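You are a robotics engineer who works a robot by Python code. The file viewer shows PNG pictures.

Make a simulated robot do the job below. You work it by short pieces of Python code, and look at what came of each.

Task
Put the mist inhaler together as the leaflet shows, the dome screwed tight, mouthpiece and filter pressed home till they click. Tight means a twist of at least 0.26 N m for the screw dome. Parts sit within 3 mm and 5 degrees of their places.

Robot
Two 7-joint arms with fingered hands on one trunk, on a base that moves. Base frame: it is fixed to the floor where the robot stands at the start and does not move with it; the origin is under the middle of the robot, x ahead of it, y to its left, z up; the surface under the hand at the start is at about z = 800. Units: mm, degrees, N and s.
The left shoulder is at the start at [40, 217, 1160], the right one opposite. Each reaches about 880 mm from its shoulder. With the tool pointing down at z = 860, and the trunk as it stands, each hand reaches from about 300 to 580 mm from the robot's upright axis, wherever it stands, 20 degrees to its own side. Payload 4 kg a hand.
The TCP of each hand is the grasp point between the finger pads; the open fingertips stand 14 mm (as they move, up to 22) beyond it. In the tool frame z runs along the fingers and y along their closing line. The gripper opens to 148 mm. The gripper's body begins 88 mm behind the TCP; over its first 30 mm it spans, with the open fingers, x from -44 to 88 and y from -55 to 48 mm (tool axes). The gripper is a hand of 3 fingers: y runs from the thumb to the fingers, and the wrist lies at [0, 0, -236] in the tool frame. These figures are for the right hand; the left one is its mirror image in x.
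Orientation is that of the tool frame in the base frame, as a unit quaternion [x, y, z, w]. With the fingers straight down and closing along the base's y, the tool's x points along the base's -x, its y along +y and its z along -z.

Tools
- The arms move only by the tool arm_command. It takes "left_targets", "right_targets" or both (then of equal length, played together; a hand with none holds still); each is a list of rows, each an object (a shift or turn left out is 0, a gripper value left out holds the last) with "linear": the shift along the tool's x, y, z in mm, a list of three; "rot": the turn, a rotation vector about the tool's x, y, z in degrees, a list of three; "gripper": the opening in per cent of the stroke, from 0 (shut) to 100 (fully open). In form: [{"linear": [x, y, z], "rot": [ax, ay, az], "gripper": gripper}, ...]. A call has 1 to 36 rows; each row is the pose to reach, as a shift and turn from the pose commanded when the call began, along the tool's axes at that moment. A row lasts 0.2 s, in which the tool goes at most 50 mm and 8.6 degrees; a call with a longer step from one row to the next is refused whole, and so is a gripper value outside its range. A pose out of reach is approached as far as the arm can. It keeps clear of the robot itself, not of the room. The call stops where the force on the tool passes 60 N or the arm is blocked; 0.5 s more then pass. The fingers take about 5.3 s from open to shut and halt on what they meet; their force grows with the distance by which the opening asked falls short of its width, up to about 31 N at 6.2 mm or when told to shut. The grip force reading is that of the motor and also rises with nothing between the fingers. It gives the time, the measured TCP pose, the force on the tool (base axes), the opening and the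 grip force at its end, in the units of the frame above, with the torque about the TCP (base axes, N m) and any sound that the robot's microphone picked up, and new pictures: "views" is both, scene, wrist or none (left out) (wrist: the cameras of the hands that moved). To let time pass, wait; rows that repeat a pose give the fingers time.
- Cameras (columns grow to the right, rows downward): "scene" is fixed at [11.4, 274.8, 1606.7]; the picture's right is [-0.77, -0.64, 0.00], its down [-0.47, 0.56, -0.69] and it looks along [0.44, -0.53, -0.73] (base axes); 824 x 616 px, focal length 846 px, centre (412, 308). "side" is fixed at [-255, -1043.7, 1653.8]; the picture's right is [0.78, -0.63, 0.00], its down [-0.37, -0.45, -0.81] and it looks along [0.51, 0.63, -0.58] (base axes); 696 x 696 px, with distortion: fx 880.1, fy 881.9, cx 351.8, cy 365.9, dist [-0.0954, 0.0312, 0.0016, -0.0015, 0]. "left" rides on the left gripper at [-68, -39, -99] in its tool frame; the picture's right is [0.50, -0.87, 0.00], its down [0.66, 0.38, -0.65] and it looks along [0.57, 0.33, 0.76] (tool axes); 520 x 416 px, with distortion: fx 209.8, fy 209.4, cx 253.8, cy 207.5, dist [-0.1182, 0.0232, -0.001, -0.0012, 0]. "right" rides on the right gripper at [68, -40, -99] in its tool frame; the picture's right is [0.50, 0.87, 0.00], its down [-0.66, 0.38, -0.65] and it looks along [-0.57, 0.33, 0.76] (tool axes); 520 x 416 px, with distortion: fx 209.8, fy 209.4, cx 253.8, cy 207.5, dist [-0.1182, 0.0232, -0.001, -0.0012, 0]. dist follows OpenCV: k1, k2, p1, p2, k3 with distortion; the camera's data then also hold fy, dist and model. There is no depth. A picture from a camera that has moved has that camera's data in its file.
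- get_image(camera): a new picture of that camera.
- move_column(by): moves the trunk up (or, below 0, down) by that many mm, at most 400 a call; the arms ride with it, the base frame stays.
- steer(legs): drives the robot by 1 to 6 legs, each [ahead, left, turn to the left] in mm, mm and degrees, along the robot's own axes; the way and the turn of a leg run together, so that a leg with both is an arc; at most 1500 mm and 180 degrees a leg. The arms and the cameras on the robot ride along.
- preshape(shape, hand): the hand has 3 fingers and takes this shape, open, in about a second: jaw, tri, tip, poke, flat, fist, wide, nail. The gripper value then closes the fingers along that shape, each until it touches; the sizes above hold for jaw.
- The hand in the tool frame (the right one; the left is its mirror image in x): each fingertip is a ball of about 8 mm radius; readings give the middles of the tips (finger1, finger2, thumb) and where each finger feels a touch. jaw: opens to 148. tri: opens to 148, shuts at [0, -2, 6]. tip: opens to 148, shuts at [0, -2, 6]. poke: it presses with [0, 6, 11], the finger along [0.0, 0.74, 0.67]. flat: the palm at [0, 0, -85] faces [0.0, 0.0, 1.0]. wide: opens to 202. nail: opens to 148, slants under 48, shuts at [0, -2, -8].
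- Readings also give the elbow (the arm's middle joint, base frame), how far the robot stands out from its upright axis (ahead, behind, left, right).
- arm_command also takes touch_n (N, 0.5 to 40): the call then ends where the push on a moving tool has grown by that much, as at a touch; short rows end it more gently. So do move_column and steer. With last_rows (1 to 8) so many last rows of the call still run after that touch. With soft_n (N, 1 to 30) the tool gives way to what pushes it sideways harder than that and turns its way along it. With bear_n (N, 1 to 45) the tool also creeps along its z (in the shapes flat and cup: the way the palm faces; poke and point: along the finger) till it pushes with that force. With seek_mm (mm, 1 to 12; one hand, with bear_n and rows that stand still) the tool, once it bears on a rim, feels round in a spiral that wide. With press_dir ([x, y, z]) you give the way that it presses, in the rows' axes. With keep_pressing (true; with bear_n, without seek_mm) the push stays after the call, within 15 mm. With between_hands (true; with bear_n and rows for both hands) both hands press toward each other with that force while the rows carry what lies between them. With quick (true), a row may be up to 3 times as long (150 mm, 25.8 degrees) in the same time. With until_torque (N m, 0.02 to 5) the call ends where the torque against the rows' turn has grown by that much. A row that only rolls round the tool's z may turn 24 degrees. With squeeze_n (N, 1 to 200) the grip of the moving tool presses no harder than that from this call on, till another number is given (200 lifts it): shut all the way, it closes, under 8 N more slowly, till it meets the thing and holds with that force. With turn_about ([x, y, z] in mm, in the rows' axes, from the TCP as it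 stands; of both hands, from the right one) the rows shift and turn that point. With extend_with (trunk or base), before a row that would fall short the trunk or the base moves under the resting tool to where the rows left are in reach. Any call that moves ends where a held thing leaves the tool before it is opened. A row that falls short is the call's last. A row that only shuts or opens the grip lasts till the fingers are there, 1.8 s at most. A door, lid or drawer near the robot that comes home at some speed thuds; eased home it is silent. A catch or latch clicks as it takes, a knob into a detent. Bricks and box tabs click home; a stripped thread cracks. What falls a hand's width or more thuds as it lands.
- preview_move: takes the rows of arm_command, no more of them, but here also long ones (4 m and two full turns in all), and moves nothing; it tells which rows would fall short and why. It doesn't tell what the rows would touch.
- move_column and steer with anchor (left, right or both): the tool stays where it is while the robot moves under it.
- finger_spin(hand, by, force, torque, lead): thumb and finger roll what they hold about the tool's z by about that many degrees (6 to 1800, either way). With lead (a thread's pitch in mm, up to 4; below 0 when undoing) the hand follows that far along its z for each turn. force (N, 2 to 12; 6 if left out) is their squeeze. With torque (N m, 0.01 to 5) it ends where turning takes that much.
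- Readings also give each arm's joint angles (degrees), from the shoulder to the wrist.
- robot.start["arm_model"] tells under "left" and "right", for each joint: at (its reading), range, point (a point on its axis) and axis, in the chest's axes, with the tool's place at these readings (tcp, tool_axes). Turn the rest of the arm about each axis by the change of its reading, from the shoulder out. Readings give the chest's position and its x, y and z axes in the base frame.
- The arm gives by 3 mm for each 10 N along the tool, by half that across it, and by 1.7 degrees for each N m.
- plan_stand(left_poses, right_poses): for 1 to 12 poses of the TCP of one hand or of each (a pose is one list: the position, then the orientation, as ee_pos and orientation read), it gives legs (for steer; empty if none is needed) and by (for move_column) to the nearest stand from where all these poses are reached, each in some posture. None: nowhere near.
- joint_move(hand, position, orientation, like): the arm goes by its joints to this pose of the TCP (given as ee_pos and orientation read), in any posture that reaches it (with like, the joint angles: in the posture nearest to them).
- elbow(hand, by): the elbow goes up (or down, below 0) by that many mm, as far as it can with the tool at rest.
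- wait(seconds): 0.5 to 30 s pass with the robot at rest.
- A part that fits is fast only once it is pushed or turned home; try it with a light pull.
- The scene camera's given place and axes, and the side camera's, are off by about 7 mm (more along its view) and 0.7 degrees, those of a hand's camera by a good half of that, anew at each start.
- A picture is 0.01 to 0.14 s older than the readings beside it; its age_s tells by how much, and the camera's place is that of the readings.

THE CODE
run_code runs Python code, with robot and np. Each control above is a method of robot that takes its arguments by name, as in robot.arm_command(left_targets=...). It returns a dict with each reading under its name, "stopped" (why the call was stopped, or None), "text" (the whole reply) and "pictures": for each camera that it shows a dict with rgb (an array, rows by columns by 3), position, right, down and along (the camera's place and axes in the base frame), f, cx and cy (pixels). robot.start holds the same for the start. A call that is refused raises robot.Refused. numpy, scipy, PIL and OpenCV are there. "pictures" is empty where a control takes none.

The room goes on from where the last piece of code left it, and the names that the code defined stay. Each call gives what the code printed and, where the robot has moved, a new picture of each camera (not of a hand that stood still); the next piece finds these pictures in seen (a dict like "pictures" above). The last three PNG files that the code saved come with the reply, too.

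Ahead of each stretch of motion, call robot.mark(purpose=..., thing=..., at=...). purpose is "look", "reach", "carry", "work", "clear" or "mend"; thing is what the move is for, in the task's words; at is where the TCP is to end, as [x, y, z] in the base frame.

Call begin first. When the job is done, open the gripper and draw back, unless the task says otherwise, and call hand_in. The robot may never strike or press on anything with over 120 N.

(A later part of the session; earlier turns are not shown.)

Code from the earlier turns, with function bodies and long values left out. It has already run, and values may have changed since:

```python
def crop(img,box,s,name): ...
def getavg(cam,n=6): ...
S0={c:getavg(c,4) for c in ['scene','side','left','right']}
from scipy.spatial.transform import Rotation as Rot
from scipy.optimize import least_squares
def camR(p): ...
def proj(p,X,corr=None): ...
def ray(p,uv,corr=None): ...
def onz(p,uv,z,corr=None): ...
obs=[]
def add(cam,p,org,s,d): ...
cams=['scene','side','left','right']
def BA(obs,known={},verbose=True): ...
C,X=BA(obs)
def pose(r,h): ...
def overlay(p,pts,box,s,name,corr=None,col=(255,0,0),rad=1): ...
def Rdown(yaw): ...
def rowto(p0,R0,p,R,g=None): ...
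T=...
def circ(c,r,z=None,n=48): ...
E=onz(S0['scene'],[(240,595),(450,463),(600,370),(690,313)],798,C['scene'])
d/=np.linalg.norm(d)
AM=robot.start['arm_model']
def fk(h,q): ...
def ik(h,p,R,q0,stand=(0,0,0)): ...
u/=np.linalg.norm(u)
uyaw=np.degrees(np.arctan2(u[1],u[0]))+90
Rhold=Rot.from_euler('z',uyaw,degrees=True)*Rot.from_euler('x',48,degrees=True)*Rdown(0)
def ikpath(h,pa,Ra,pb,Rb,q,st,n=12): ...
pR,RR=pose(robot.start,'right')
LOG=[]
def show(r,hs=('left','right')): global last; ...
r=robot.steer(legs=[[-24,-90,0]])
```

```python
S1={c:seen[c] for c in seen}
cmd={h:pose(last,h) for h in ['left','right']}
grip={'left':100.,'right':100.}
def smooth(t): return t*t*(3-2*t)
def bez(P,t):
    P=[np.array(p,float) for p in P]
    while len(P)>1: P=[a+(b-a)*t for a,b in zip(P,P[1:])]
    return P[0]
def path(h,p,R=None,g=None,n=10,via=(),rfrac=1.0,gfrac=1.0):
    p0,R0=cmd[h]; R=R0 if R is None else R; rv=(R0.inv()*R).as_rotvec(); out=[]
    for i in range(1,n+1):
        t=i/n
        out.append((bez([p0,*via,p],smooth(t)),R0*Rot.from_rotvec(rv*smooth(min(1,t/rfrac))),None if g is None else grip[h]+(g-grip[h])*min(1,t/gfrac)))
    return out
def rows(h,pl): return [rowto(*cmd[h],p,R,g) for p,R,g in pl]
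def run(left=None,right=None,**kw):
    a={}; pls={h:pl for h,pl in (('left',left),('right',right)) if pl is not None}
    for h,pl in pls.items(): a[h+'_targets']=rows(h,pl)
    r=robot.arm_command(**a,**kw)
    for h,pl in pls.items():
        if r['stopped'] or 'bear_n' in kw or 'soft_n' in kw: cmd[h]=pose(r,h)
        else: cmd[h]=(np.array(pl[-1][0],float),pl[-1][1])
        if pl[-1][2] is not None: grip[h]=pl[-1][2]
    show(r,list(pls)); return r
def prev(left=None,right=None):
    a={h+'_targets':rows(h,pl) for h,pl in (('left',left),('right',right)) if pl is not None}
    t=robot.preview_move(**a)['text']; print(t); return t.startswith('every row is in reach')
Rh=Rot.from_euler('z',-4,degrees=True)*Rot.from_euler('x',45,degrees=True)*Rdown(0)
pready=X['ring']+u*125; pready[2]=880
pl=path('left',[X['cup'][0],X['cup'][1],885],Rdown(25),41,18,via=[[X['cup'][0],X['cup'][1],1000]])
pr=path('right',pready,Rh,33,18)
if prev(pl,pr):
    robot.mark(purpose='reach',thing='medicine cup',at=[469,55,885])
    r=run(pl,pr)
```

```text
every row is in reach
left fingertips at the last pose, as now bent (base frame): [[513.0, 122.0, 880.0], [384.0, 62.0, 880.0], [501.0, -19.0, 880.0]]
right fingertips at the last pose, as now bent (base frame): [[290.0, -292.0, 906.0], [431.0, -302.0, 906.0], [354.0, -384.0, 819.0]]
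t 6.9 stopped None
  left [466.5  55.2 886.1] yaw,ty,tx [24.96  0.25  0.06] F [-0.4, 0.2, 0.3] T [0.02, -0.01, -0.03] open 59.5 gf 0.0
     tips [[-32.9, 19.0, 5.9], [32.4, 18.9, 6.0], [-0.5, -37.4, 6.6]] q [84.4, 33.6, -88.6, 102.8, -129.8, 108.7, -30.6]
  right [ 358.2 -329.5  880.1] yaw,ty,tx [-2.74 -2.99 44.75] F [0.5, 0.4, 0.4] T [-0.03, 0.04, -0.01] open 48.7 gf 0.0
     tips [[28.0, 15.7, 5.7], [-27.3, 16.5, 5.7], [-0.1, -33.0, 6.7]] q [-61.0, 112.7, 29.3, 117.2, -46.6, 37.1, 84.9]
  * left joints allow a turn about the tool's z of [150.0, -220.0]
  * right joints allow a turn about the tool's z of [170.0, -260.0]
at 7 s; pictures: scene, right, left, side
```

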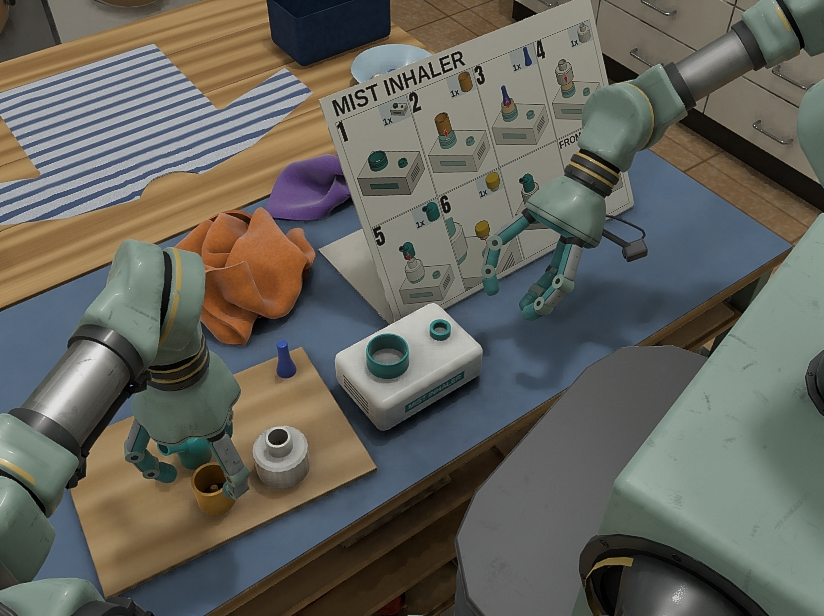

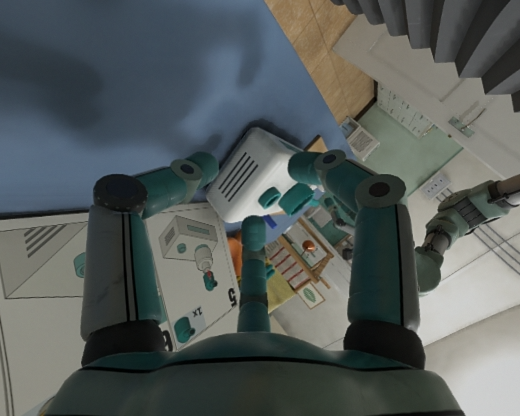

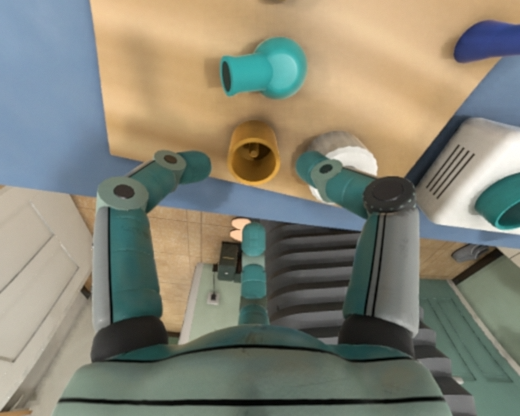

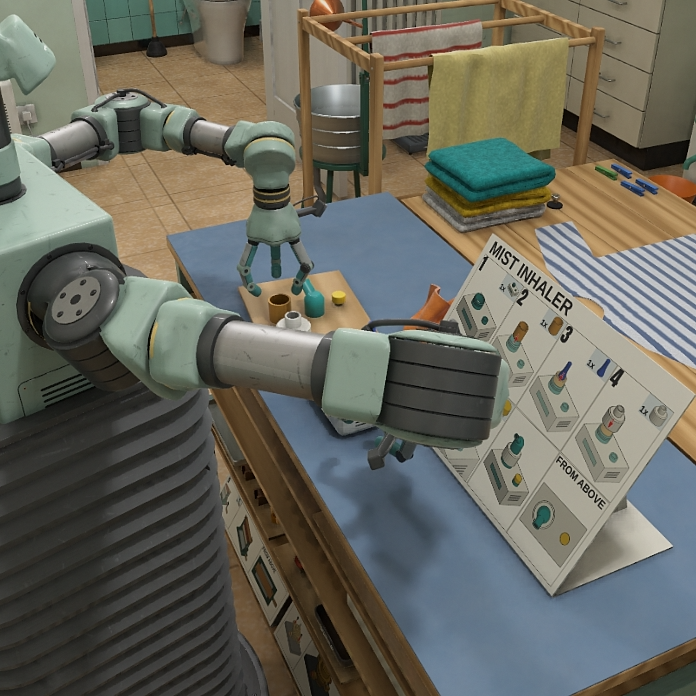

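```python
print(r['text'])
S2={c:getavg(c,3) for c in cams}
crop(S2['scene']['rgb'],(320,290,500,445),7,'a.png')
crop(S2['right']['rgb'],(180,110,350,260),7,'b.png')
crop(S2['left']['rgb'],(200,0,520,250),5,'c.png')
```

```text
time: 6.9
left_ee_pos: [466.5, 55.2, 886.1]
left_orientation: [-0.216, 0.976, 0.001, -0.002]
left_wrist_force: [-0.4, 0.2, 0.3]
left_ft_torque: [0.02, -0.01, -0.03]
left_opening: 59.5
left_gripper_force: 0.0
left_shape: jaw
left_fingertips: [[-32.9, 19.0, 5.9], [32.4, 18.9, 6.0], [-0.5, -37.4, 6.6]]
left_joint angles: [84.4, 33.6, -88.6, 102.8, -129.8, 108.7, -30.6]
left_elbow: [337.6, 303.0, 1130.7]
right_ee_pos: [358.2, -329.5, 880.1]
right_orientation: [0.032, 0.924, 0.381, 0.015]
right_wrist_force: [0.5, 0.4, 0.4]
right_ft_torque: [-0.03, 0.04, -0.01]
right_opening: 48.7
right_gripper_force: 0.0
right_shape: jaw
right_fingertips: [[28.0, 15.7, 5.7], [-27.3, 16.5, 5.7], [-0.1, -33.0, 6.7]]
right_joint angles: [-61.0, 112.7, 29.3, 117.2, -46.6, 37.1, 84.9]
right_elbow: [161.2, -635.1, 1213.1]
left joints allow a turn about the tool's z of: [150.0, -220.0]
right joints allow a turn about the tool's z of: [170.0, -260.0]
trunk travel left (down, up): [-331.0, 175.0]
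robot x, y, heading: [-24.9, -85.5, -0.3]
stands out: [598.0, 276.0, 456.0, 628.0]
chest position: [-19.1, -89.4, 1159.7]
chest axes: [[1.0, -0.0033, -0.0041], [0.0033, 1.0, 0.001], [0.0041, -0.001, 1.0]]
at 7 s; pictures: a.png, b.png, c.png
```

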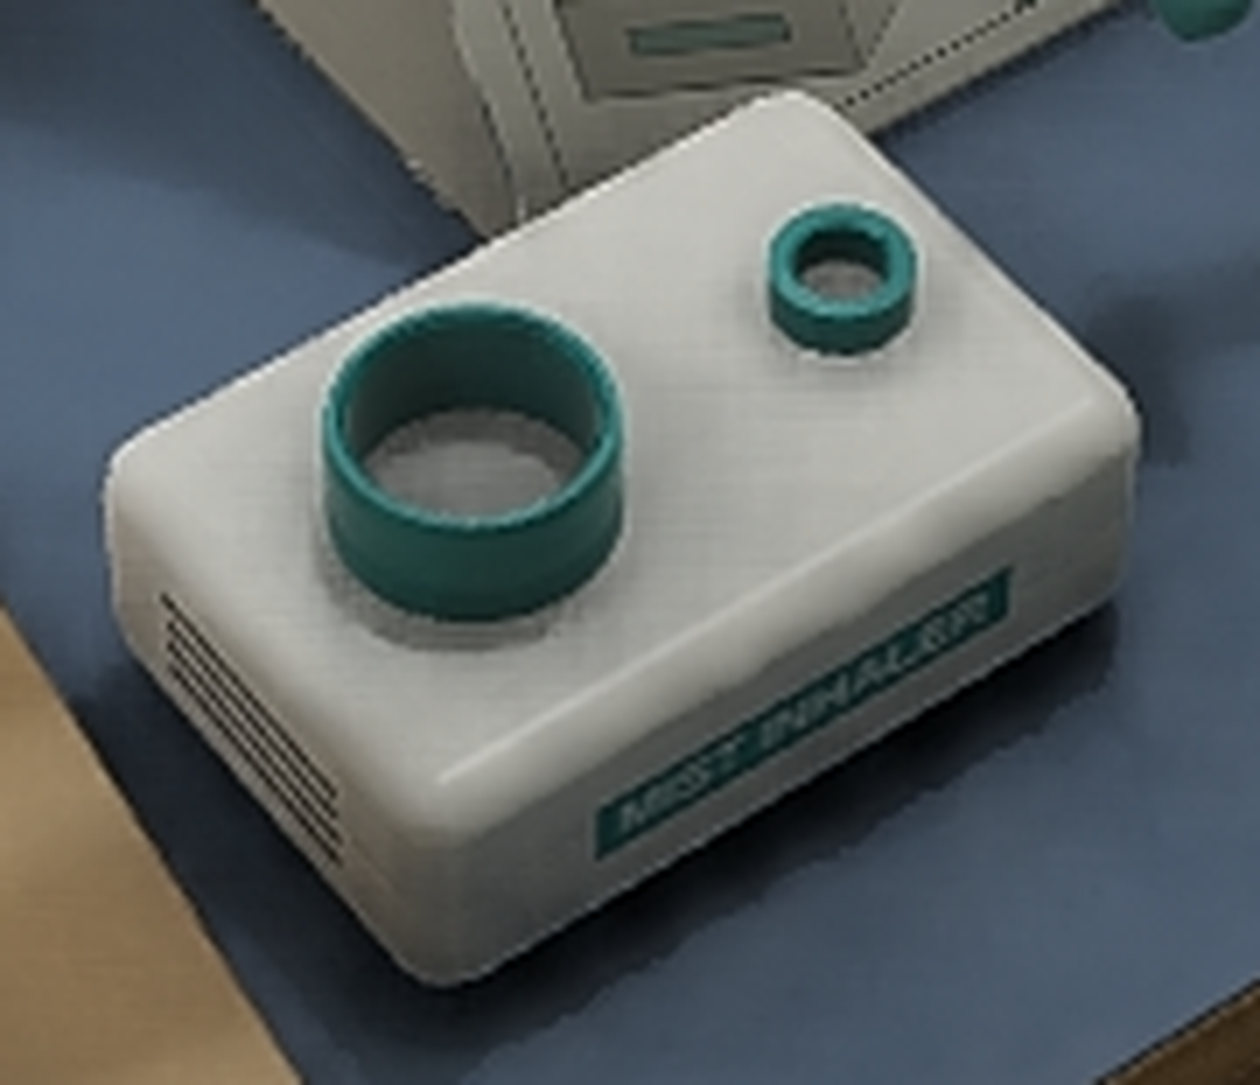

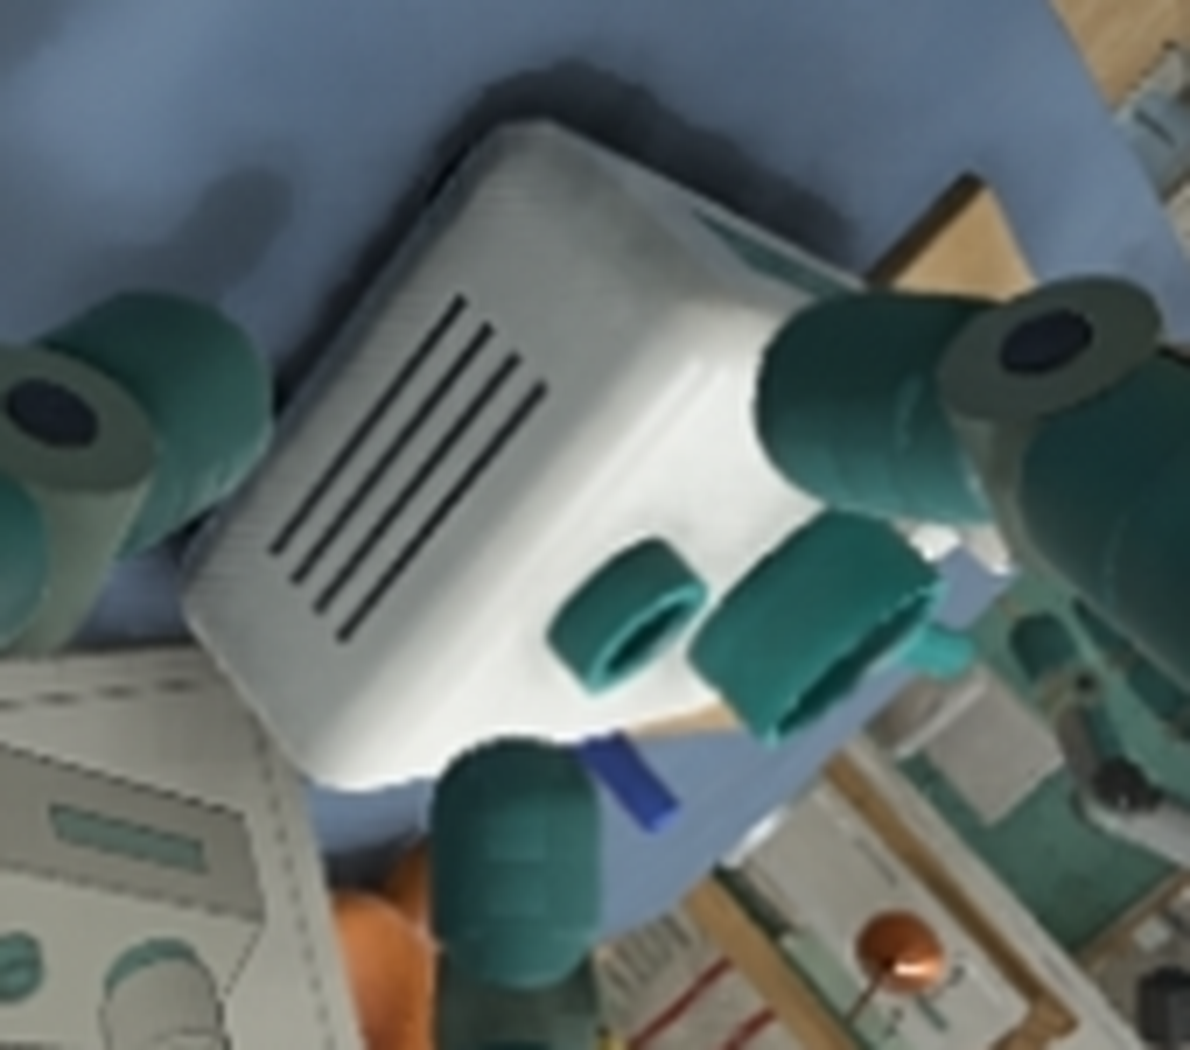

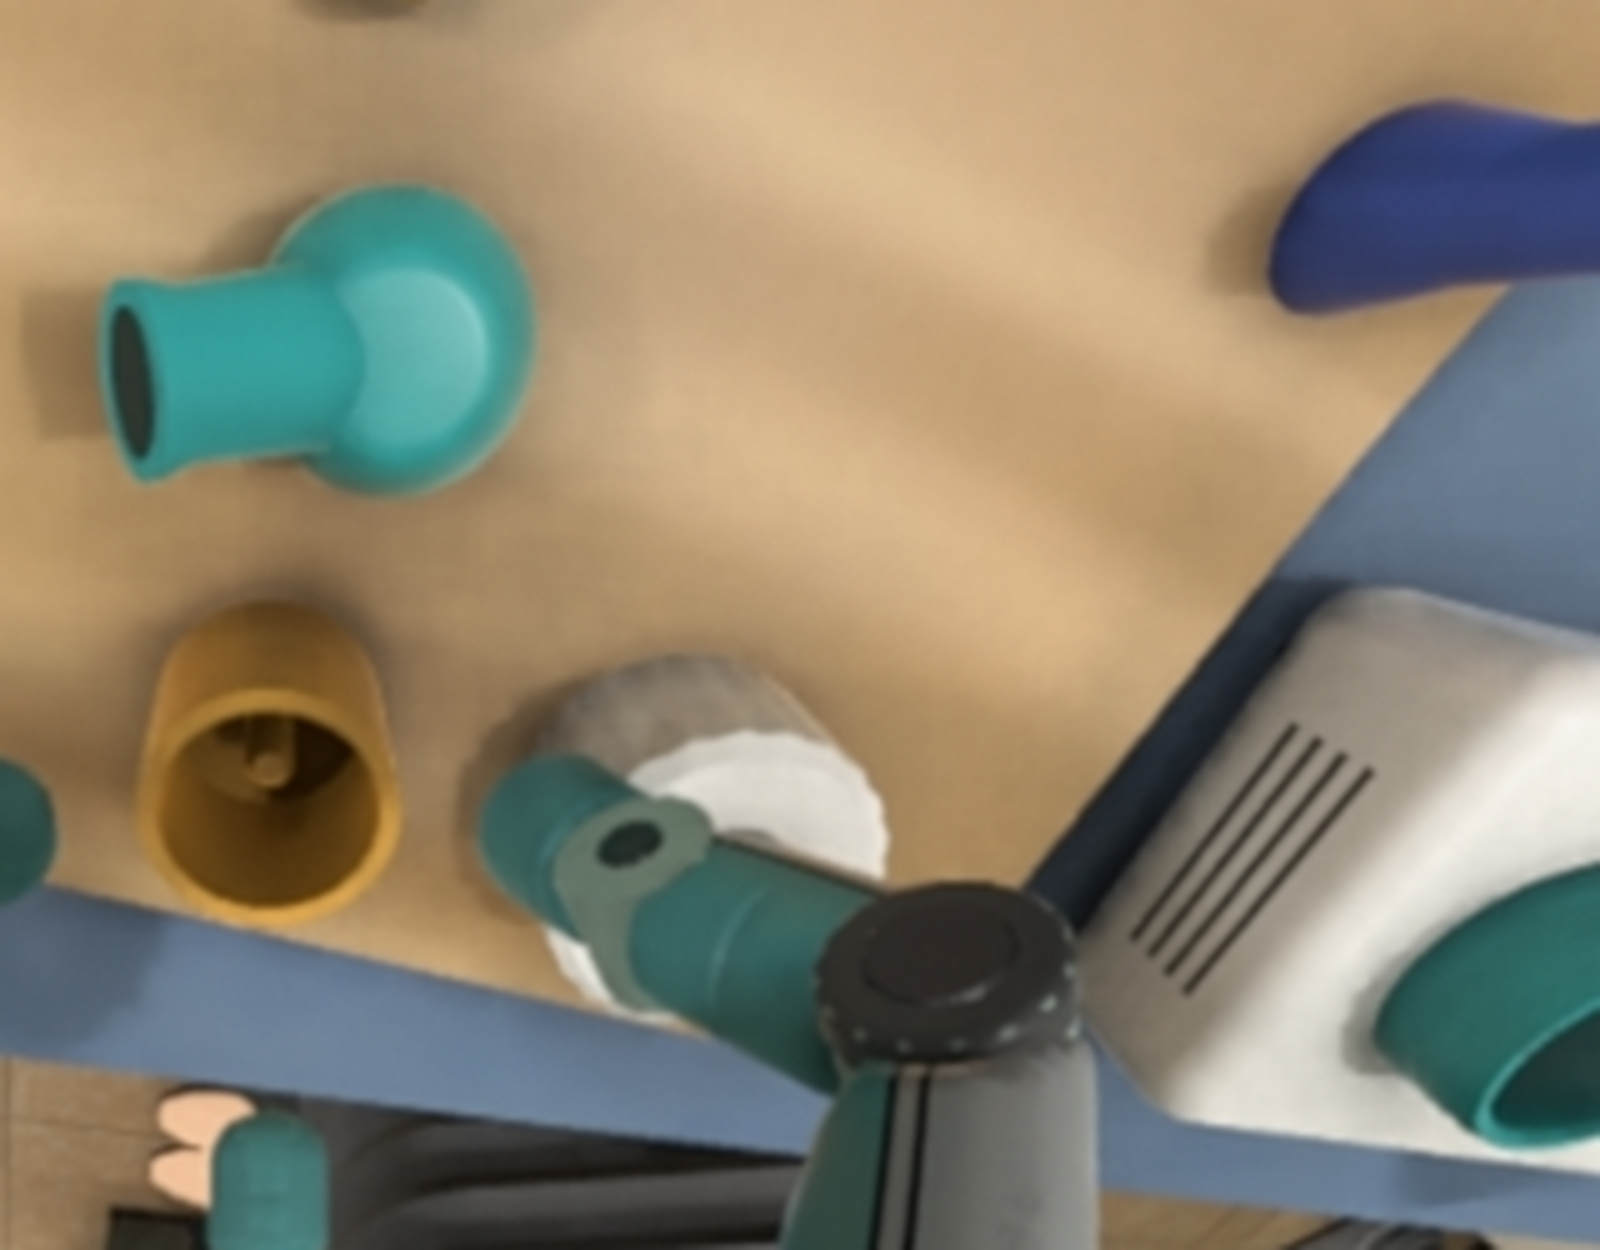

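```python
add('scene',S2['scene'],(320,290),7,dict(ring2=(473,416),port2=(842,258)))
add('right',S2['right'],(180,110),7,dict(ring2=(856,664),port2=(649,641),bNR=(981,183)))
add('left',S2['left'],(200,0),5,dict(cup=(271,814),spout=(133,381)))
C,X=BA(obs)
print(X['ring2']-X['ring'],np.linalg.norm(X['ring2']-X['ring']),X['port2']-X['port'])
for S,rr in ((S0,robot.start),(S1,LOG[0]),(S2,LOG[1])):
    for h in ['left','right']:
        p,R=pose(rr,h); print(h,R.inv().apply(S[h]['position']-p),(camR(S[h])@R.as_matrix()).round(4).ravel())
crop(S1['left']['rgb'],(60,0,440,160),4,'a.png')
crop(S1['right']['rgb'],(270,90,400,280),7,'b.png')
crop(S1['side']['rgb'],(230,260,410,470),6,'c.png')
```

```text
scene [-1.65  2.84  4.06  0.51 -0.01  0.04]
side [ 0.6   1.02 -1.79  0.36 -0.04 -0.05]
left [ 1.39  0.84 -1.83 -0.25  0.13 -0.09]
right [-0.11 -0.35  1.31 -0.08 -0.1   0.05]
bFL [656.37 125.83 801.96]
bFR [ 550.44 -153.9   802.9 ]
bNR [365.36 -84.21 803.44]
cone [ 537.65 -115.85  853.22]
cup [468.65  53.94 843.5 ]
dome [445.11 -20.72 858.31]
filt [578.39  26.6  823.96]
leaf [ 474.73 -249.85  800.73]
leafBR [ 373.55 -657.79  799.91]
leafTL [ 620.46 -285.7  1061.38]
mtop [528.26  32.2  843.79]
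port [ 369.53 -280.5   862.22]
port2 [ 408.1  -247.13  863.38]
ring [ 385.01 -207.22  873.99]
ring2 [ 426.02 -174.61  875.01]
spout [529.91  63.88 853.41]
res left bNR [-0.15 -0.95]
[41.01 32.62  1.02] 52.40730355965876 [38.57 33.37  1.17]
left [-68.88 -40.37 -98.28] [ 0.5  -0.87  0.    0.66  0.38 -0.65  0.57  0.33  0.76]
right [  68.82  -39.84 -101.28] [ 0.5   0.87 -0.   -0.66  0.38 -0.65 -0.57  0.33  0.76]
left [-67.45 -38.43 -98.3 ] [ 0.5  -0.87 -0.    0.65  0.38 -0.66  0.57  0.33  0.75]
right [  69.02  -40.74 -100.28] [ 0.5   0.87 -0.   -0.66  0.38 -0.65 -0.56  0.33  0.76]
left [-68.46 -39.14 -97.25] [ 0.5  -0.87  0.    0.65  0.38 -0.65  0.57  0.33  0.76]
right [  68.11  -39.58 -101.27] [ 0.5   0.87 -0.   -0.66  0.38 -0.65 -0.57  0.33  0.76]
at 7 s; pictures: a.png, b.png, c.png
```

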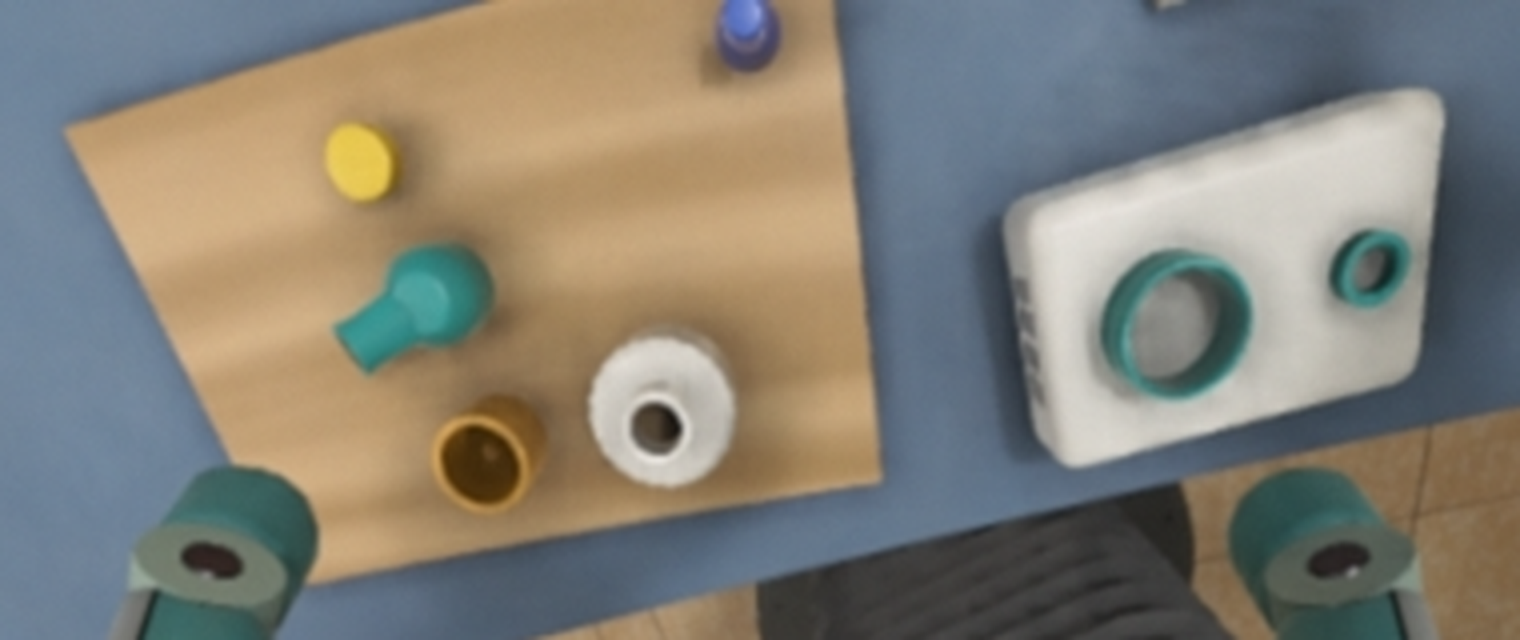

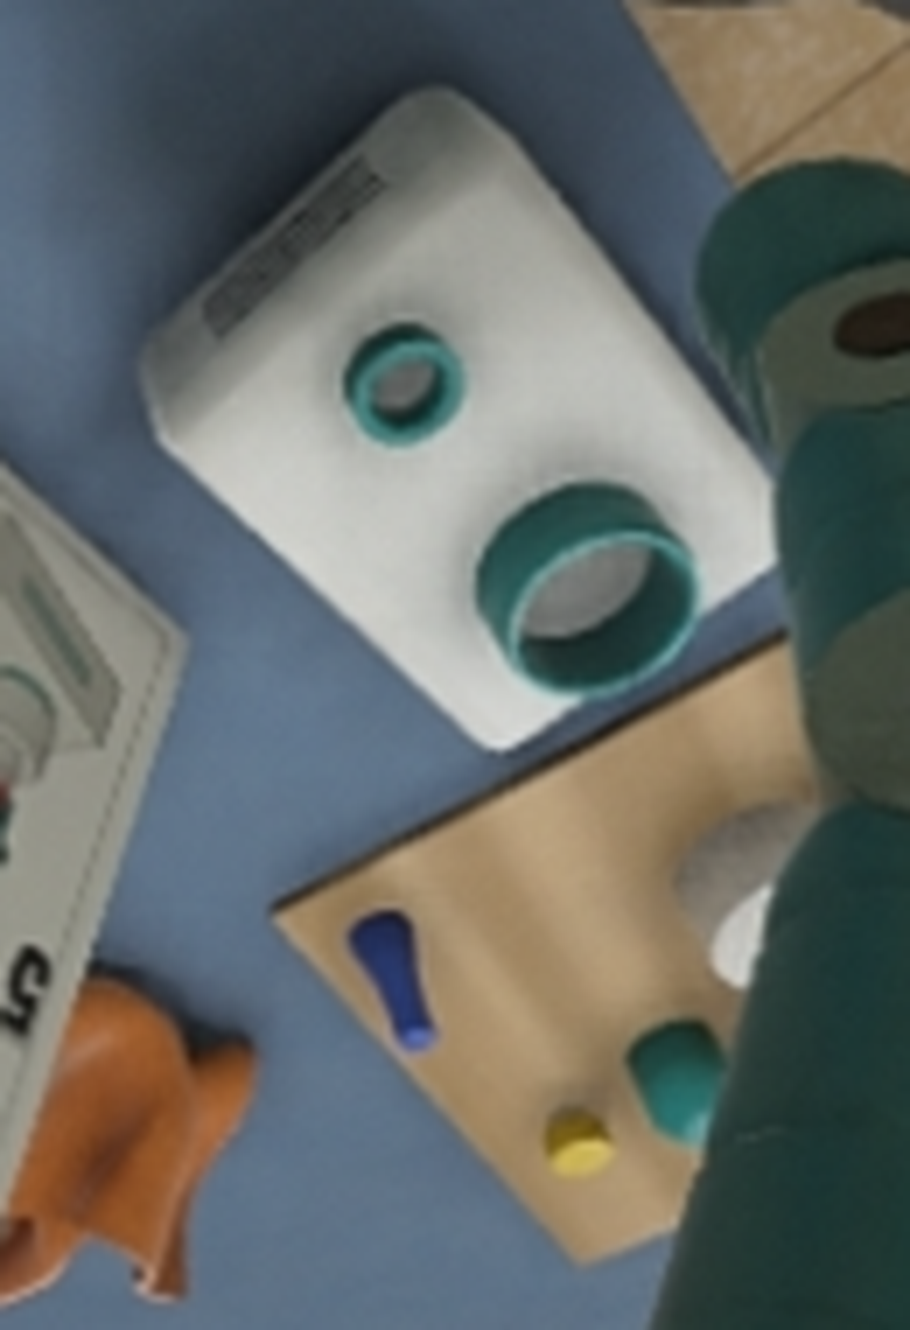

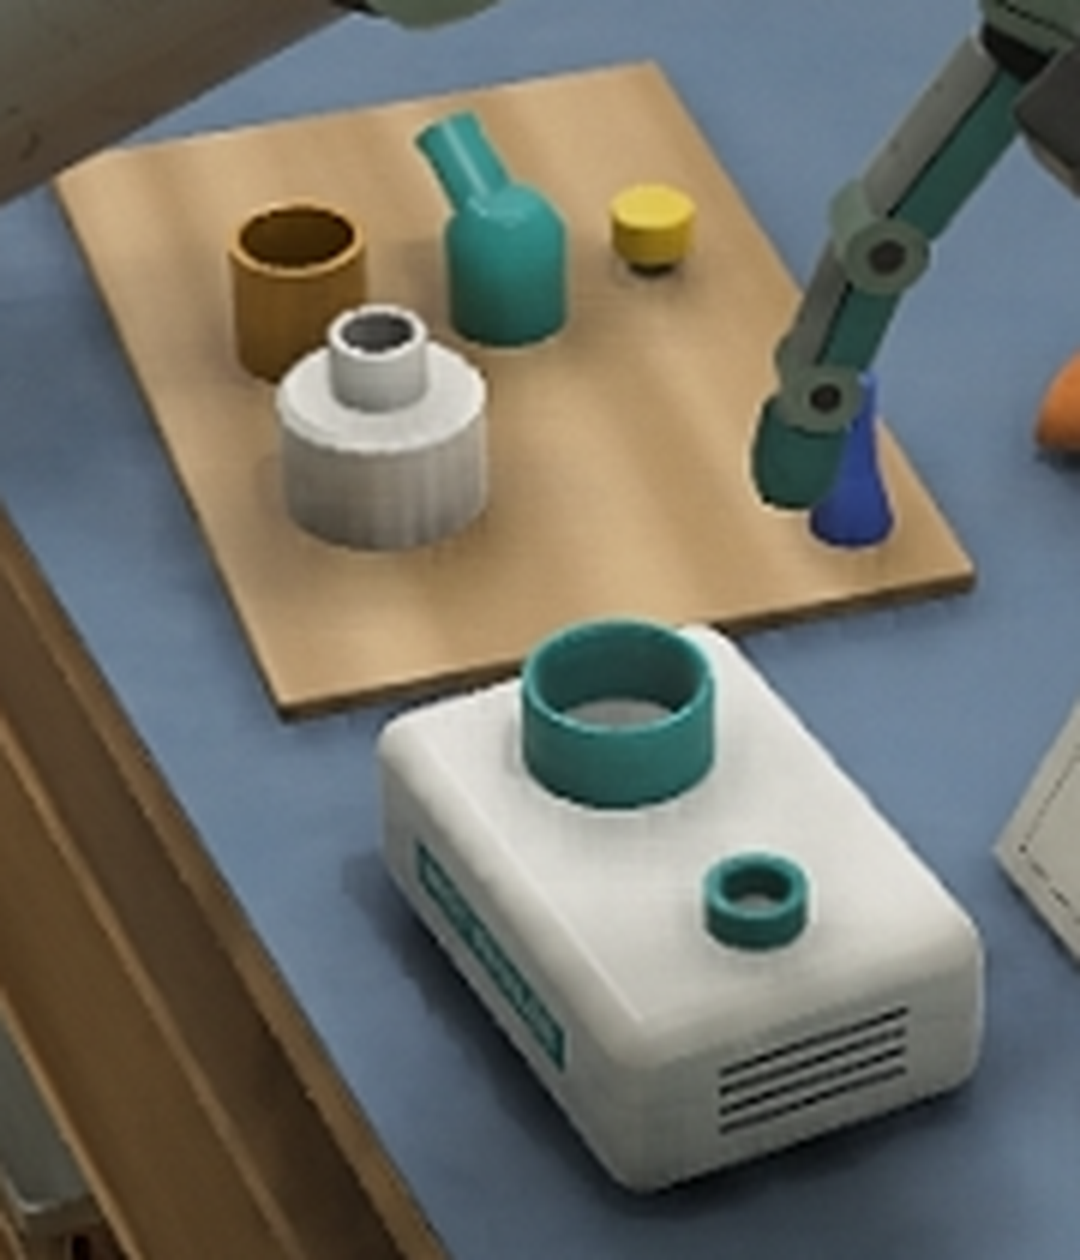

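```python
add('left',S1['left'],(60,0),4,dict(filt=(360,163),cup=(483,461),dome=(657,426),ring=(1186,326),port=(1378,267),cone=(743,14),bNR=(882,481),bFL=(65,130)))
add('right',S1['right'],(270,90),7,dict(port=(410,391),ring=(604,614),cone=(415,1035),filt=(581,1155),bFR=(273,912),leaf=(188,639)))
add('side',S1['side'],(230,260),6,dict(filt=(652,206),bFL=(654,62)))
C,X=BA(obs)
for S in (S0,S1,S2): print(S['left']['position'],S['right']['position'])
def unitpts(ring,port,L=75,W=50,zt=852.5,z0=798):
    u=(port-ring)*[1,1,0]; u/=np.linalg.norm(u); v=np.array([-u[1],u[0],0]); c=ring*[1,1,0]+30*u; P=[]
    for t in np.linspace(-1,1,21):
        for s in (-1,1):
            for z,i in ((zt,11),(zt-11,0),(z0+11,0)):
                P+= [c+u*(L-11)*t+v*(W-i)*s+[0,0,z],c+u*(L-i)*s+v*(W-11)*t+[0,0,z]]
    return np.vstack([P,circ(ring,24),circ(ring,24,zt),circ(port,12,n=24),circ(port,12,zt,24)])
U=unitpts(X['ring2'],X['port2'])
overlay(S2['scene'],U,(320,290,500,445),6,'a.png',C['scene'],rad=2)
overlay(S2['right'],U,(180,110,350,260),6,'b.png',C['right'],rad=2)
overlay(S1['side'],unitpts(X['ring'],X['port']),(280,350,410,470),7,'c.png',C['side'],rad=2);
```

```text
scene [-2.41  2.13  4.19  0.58 -0.09 -0.3 ]
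side [-2.23  0.98 -1.52  0.37 -0.14 -0.39]
left [ 2.5  -0.09 -2.95 -0.25  0.46 -0.25]
right [-0.14 -1.49  0.87  0.03 -0.08 -0.31]
bFL [658.35 124.54 802.56]
bFR [ 550.26 -154.57  802.46]
bNR [365.31 -83.48 803.95]
cone [ 537.15 -116.39  853.09]
cup [469.91  53.52 843.46]
dome [445.69 -20.83 858.7 ]
filt [579.25  25.72 824.75]
leaf [ 474.   -249.91  800.34]
leafBR [ 370.75 -657.08  798.58]
leafTL [ 619.41 -287.52 1061.09]
mtop [529.32  31.55 844.11]
port [ 368.44 -280.16  861.97]
port2 [ 407.52 -247.18  862.93]
ring [ 384.57 -206.83  873.68]
ring2 [ 425.73 -174.73  874.83]
spout [531.34  63.08 853.41]
res side bNR [-0.34 -0.75]
res left dome [0.28 0.93]
res left ring [-0.3   0.93]
res left port [-0.18  0.7 ]
res right leaf [-0.15 -0.84]
res right mtop [-0.   -0.73]
res left port [ 0.19 -0.92]
res left cone [ 0.01 -0.69]
res left bNR [ 0.1  -1.04]
res right cone [0.63 0.79]
res right bFR [0.21 0.81]
[ 520.6  -15.9 1196. ] [ 334.9 -361.8 1164.3]
[ 496.2 -101.1 1196. ] [ 309.6 -449.1 1164.4]
[545.5  48.5 983. ] [ 283.1 -423.9  923.8]
at 7 s; pictures: a.png, b.png, c.png
```

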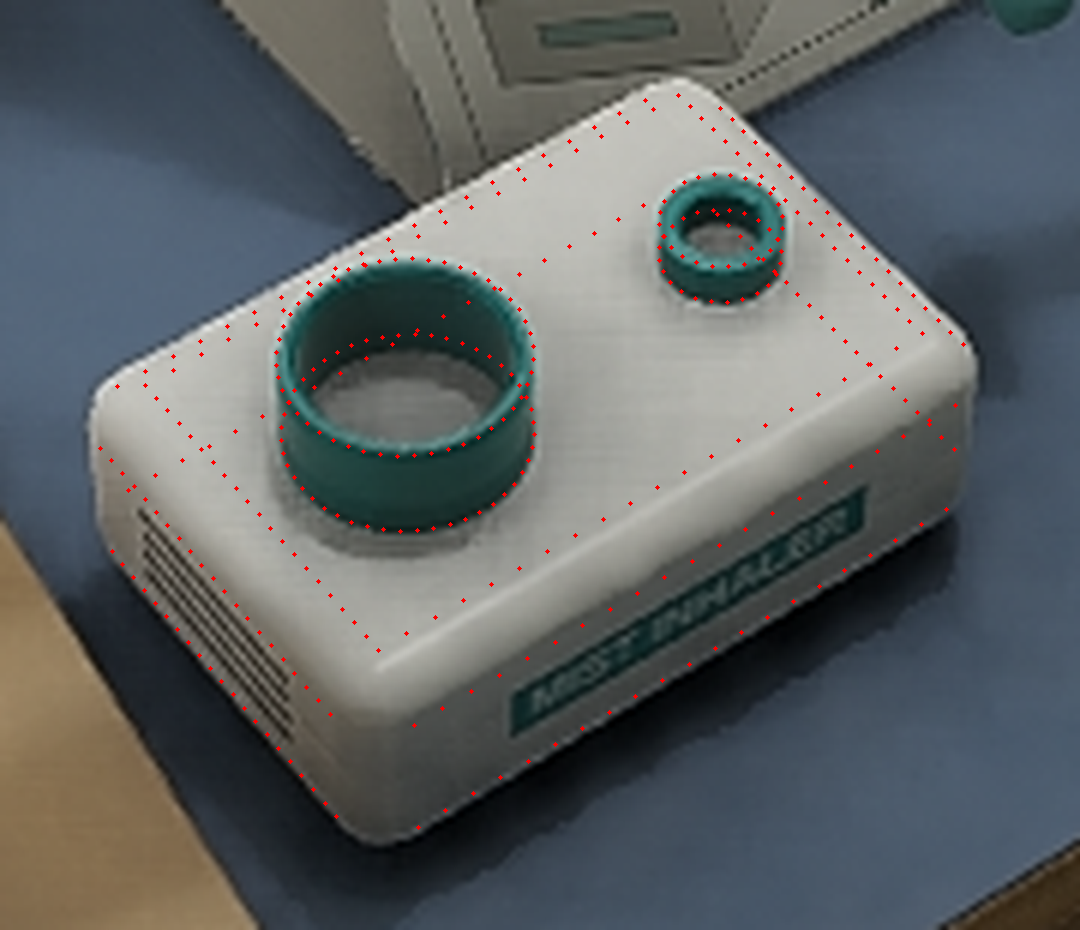

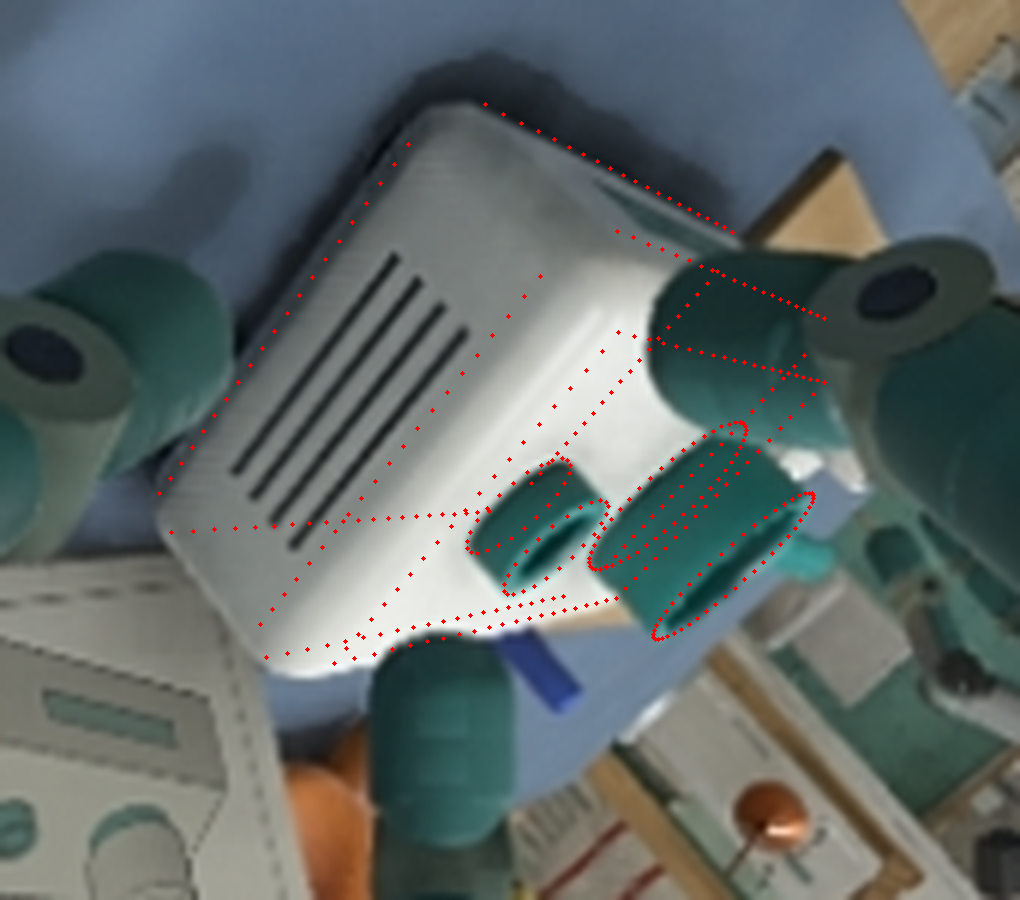

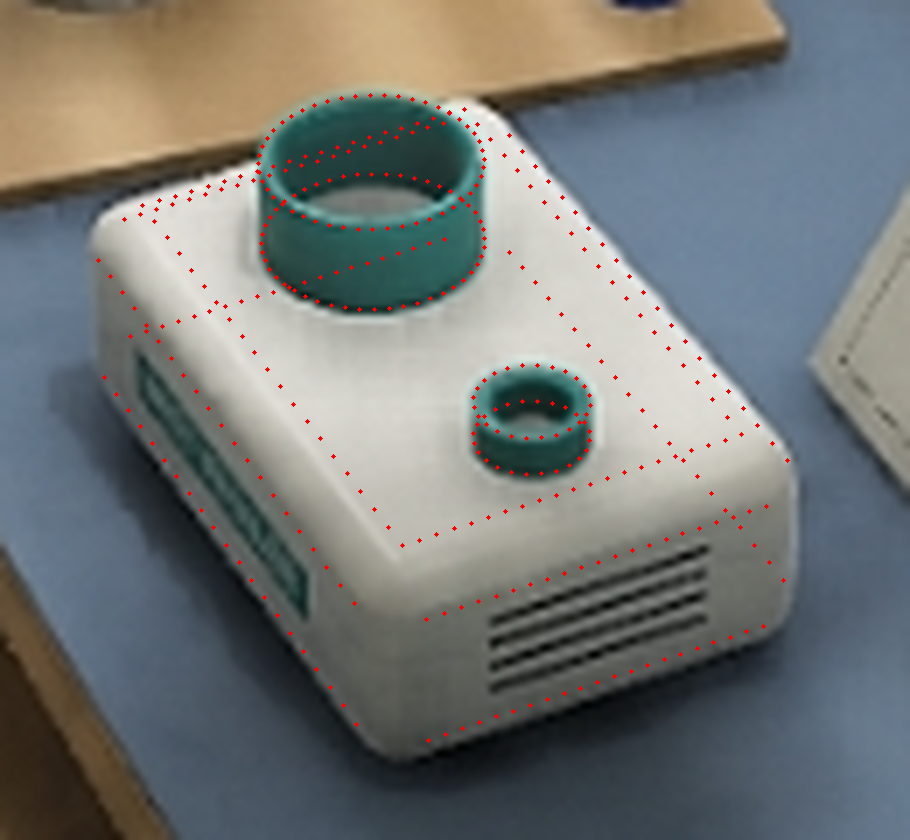

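```python
def shiftcam(p,o):
    R=Rot.from_euler('z',o[2],degrees=True); q=dict(p)
    q['position']=R.apply(p['position'])+[o[0],o[1],0]
    for k in ('right','down','along'): q[k]=R.apply(p[k])
    return q
def BA(obs,verbose=True):
    names=sorted({o[2] for o in obs})
    x0=np.r_[np.zeros(27),np.concatenate([X.get(n,[400,-150,850.]) for n in names])]
    def res(x):
        C={c:x[6*i:6*i+6] for i,c in enumerate(cams)}
        Xx={n:x[27+3*i:30+3*i] for i,n in enumerate(names)}
        old={id(S0[h]):shiftcam(S0[h],x[24:27]) for h in ('left','right')}
        r=[(proj(old.get(id(p),p),Xx[n],C[c])[0]-uv)/0.5 for c,p,n,uv in obs]
        for c in cams:
            s=np.array([4,4,6,.4,.4,.4]) if c in('scene','side') else np.array([2.3,2.3,3,.25,.25,.25])
            r.append(C[c]/s)
        r.append(x[24:27]/[3,3,.4])
        return np.concatenate(r)
    s=least_squares(res,x0); x=s.x
    C={c:x[6*i:6*i+6] for i,c in enumerate(cams)}
    Xx={n:x[27+3*i:30+3*i] for i,n in enumerate(names)}
    if verbose:
        for c in C: print(c,C[c])
        print('odo',x[24:27],'cost',s.cost)
        for n in Xx: print(n,Xx[n])
        for o,r in zip(obs,s.fun[:2*len(obs)].reshape(-1,2)):
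            if np.abs(r).max()>1.3: print('res',o[0],o[2],r/2)
    return C,Xx
C,X=BA(obs)
COFF={'left':np.array([-68.3,-39.4,-98.5]),'right':np.array([68.4,-39.6,-100.])}
def _cr(s):
    a=np.array([-s*0.5669,0.3273,0.756]); a/=np.linalg.norm(a); rt=np.array([0.5,s*0.86603,0]); return np.array([rt,np.cross(a,rt),a])
CROT={'left':_cr(-1),'right':_cr(1)}
def campose(h,p):
    R=Rot.from_matrix(camR(p).T@CROT[h]); return p['position']-R.apply(COFF[h]),R
def eul(R): return (R*Rdown(0).inv()).as_euler('zyx',degrees=True)
for h in ('left','right'):
    p,R=campose(h,S2[h]); print(h,p,eul(R),'cmd',cmd[h][0],eul(cmd[h][1]))
    cmd[h]=(p,R)
u=(X['port2']-X['ring2'])*[1,1,0]; u/=np.linalg.norm(u); print(u)
Rh=Rot.from_euler('z',-8,degrees=True)*Rot.from_euler('x',45,degrees=True)*Rdown(0)
fm=X['ring2']+u*85; fm[2]=866
ph=fm-Rh.apply([0,16,6]); print(ph)
pc=np.r_[X['cup'][:2],843]
pl=path('left',pc,Rdown(25),35,8,via=[np.r_[pc[:2],875]])
pr=path('right',ph,Rh,None,8,via=[ph+[0,0,22]])
if prev(pl,pr):
    robot.mark(purpose='reach',thing='medicine cup',at=list(pc))
    r=run(pl,pr)
```

```text
scene [-1.52  2.55  4.1   0.56 -0.05 -0.19]
side [-0.98  1.55 -2.42  0.38 -0.1  -0.27]
left [ 2.38  0.18 -2.16 -0.41  0.29 -0.11]
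right [-1.15 -1.76  1.38  0.09 -0.12 -0.12]
odo [-0.85  1.23 -0.12] cost 31.570232425204583
bFL [657.8  124.82 801.7 ]
bFR [ 550.28 -154.77  801.68]
bNR [365.17 -84.08 803.  ]
cone [ 537.26 -116.51  852.21]
cup [469.4   53.32 842.54]
dome [445.26 -21.08 857.89]
filt [578.86  25.77 823.92]
leaf [ 474.13 -250.37  799.62]
leafBR [ 371.54 -658.04  798.21]
leafTL [ 619.66 -287.35 1060.63]
mtop [528.74  31.5  843.35]
port [ 368.5  -280.84  861.25]
port2 [ 407.74 -247.81  862.26]
ring [ 384.49 -207.39  872.92]
ring2 [ 425.88 -175.29  874.02]
spout [530.85  63.13 852.53]
res side bNR [-0.24 -0.75]
res left dome [0.22 0.72]
res right mtop [ 0.   -0.67]
res left bNR [ 0.09 -0.84]
res right cone [0.68 0.69]
res right bFR [0.33 0.66]
left [466.54  55.59 884.84] [24.91  0.24  0.07] cmd [468.73  54.72 885.  ] [25.  0. -0.]
right [ 358.39 -330.31  881.14] [-2.79 -2.95 44.87] cmd [ 359.24 -328.84  880.  ] [-2.83 -2.83 44.93]
[-0.24 -0.97 -0.  ]
[ 403.09 -273.15  858.93]
every row is in reach
left fingertips at the last pose, as now bent (base frame): [[491.0, 84.0, 838.0], [431.0, 56.0, 838.0], [485.0, 18.0, 838.0]]
right fingertips at the last pose, as now bent (base frame): [[377.0, -253.0, 866.0], [432.0, -261.0, 866.0], [400.0, -292.0, 831.0]]
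t 9.2 stopped None
  left [468.3  52.5 844.5] yaw,ty,tx [24.82 -0.25 -0.06] F [-1.0, 0.0, -0.3] T [-0.02, -0.01, 0.0] open 52.4 gf 0.1
     tips [[-28.9, 16.9, 6.7], [30.0, 17.8, 5.7], [0.2, -33.9, 5.9]] q [80.1, 32.9, -89.6, 101.5, -132.7, 104.8, -29.0]
  right [ 403.3 -272.3  859.6] yaw,ty,tx [-5.77 -5.59 44.62] F [0.3, -0.8, -0.5] T [0.01, 0.01, 0.01] open 48.7 gf 0.1
     tips [[28.0, 15.7, 5.7], [-27.3, 16.5, 5.7], [-0.1, -33.0, 6.7]] q [-65.5, 130.3, 25.1, 114.6, -9.8, 19.8, 67.9]
  * left joints allow a turn about the tool's z of [150.0, -220.0]
  * right joints allow a turn about the tool's z of [160.0, -240.0]
at 9 s; pictures: scene, right, left, side
```

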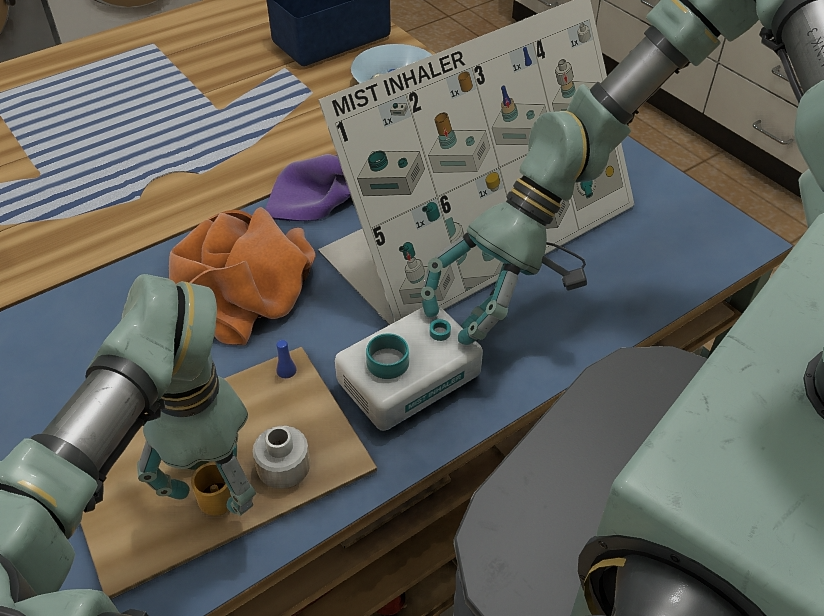

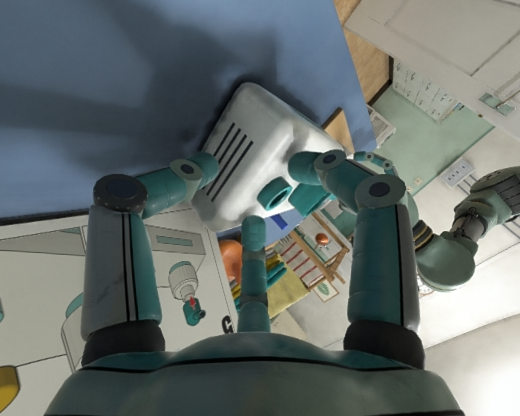

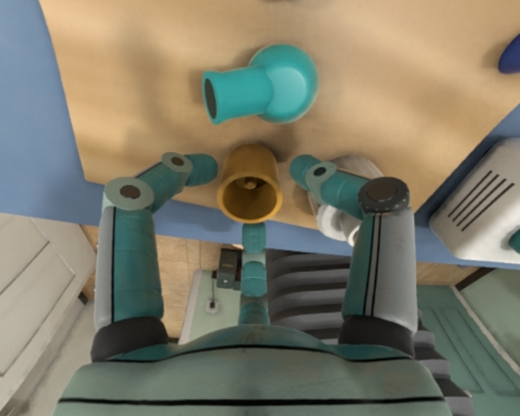

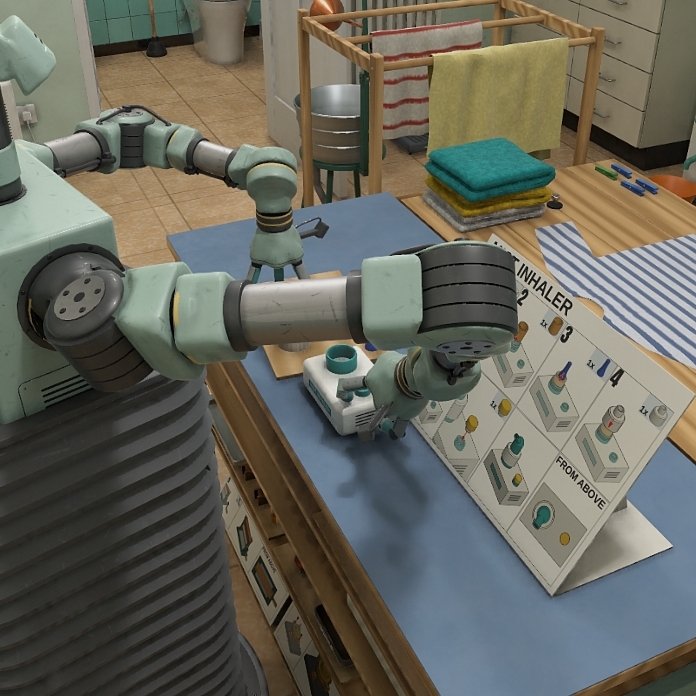

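```python
S3={c:seen[c] for c in seen}
for h in ('left','right'):
    p,R=campose(h,S3[h]); print(h,p,eul(R),'cmd',cmd[h][0],eul(cmd[h][1]))
p0,R0=cmd['right']
pdir=[float(v) for v in R0.inv().apply([0,0,-1])]
prev(right=[(p0+[0,0,-10],R0,None),(p0+u*16+[0,0,-10],R0,None)])
robot.mark(purpose='work',thing='inhaler base unit (hold it steady)',at=list(p0+[0,0,-6]))
r=run(right=[(p0,R0,None)]*4,bear_n=14,press_dir=pdir,keep_pressing=True)
```

```text
left [468.08  51.45 845.08] [24.99 -0.31 -0.  ] cmd [469.4   53.32 843.  ] [25.  0. -0.]
right [ 402.15 -272.99  859.03] [-5.82 -5.46 44.49] cmd [ 403.09 -273.15  858.93] [-5.68 -5.65 44.72]
every row is in reach
right fingertips at the last pose, as now bent (base frame): [[373.0, -269.0, 856.0], [428.0, -277.0, 856.0], [396.0, -307.0, 821.0]]
t 10.7 stopped None
  right [ 402.4 -273.2  856. ] yaw,ty,tx [-5.58 -5.7  45.5 ] F [-1.1, -2.7, 14.2] T [0.3, -0.08, -0.04] open 49.0 gf 0.2
     tips [[28.2, 19.0, 5.5], [-27.2, 17.8, 6.0], [-0.1, -33.0, 6.7]] q [-66.6, 130.4, 24.8, 113.6, -4.7, 20.5, 61.7]
  * left_mean force [0.12, 0.1, -0.23]
  * right_mean force [-0.72, -2.54, 9.38]
  * right_still pressing with 14
  * right_touch [[30.3, 15.6, 15.5], [-29.0, 14.1, 15.4], None]
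  * right joints allow a turn about the tool's z of [160.0, -220.0]
at 11 s; pictures: scene, right, side
```

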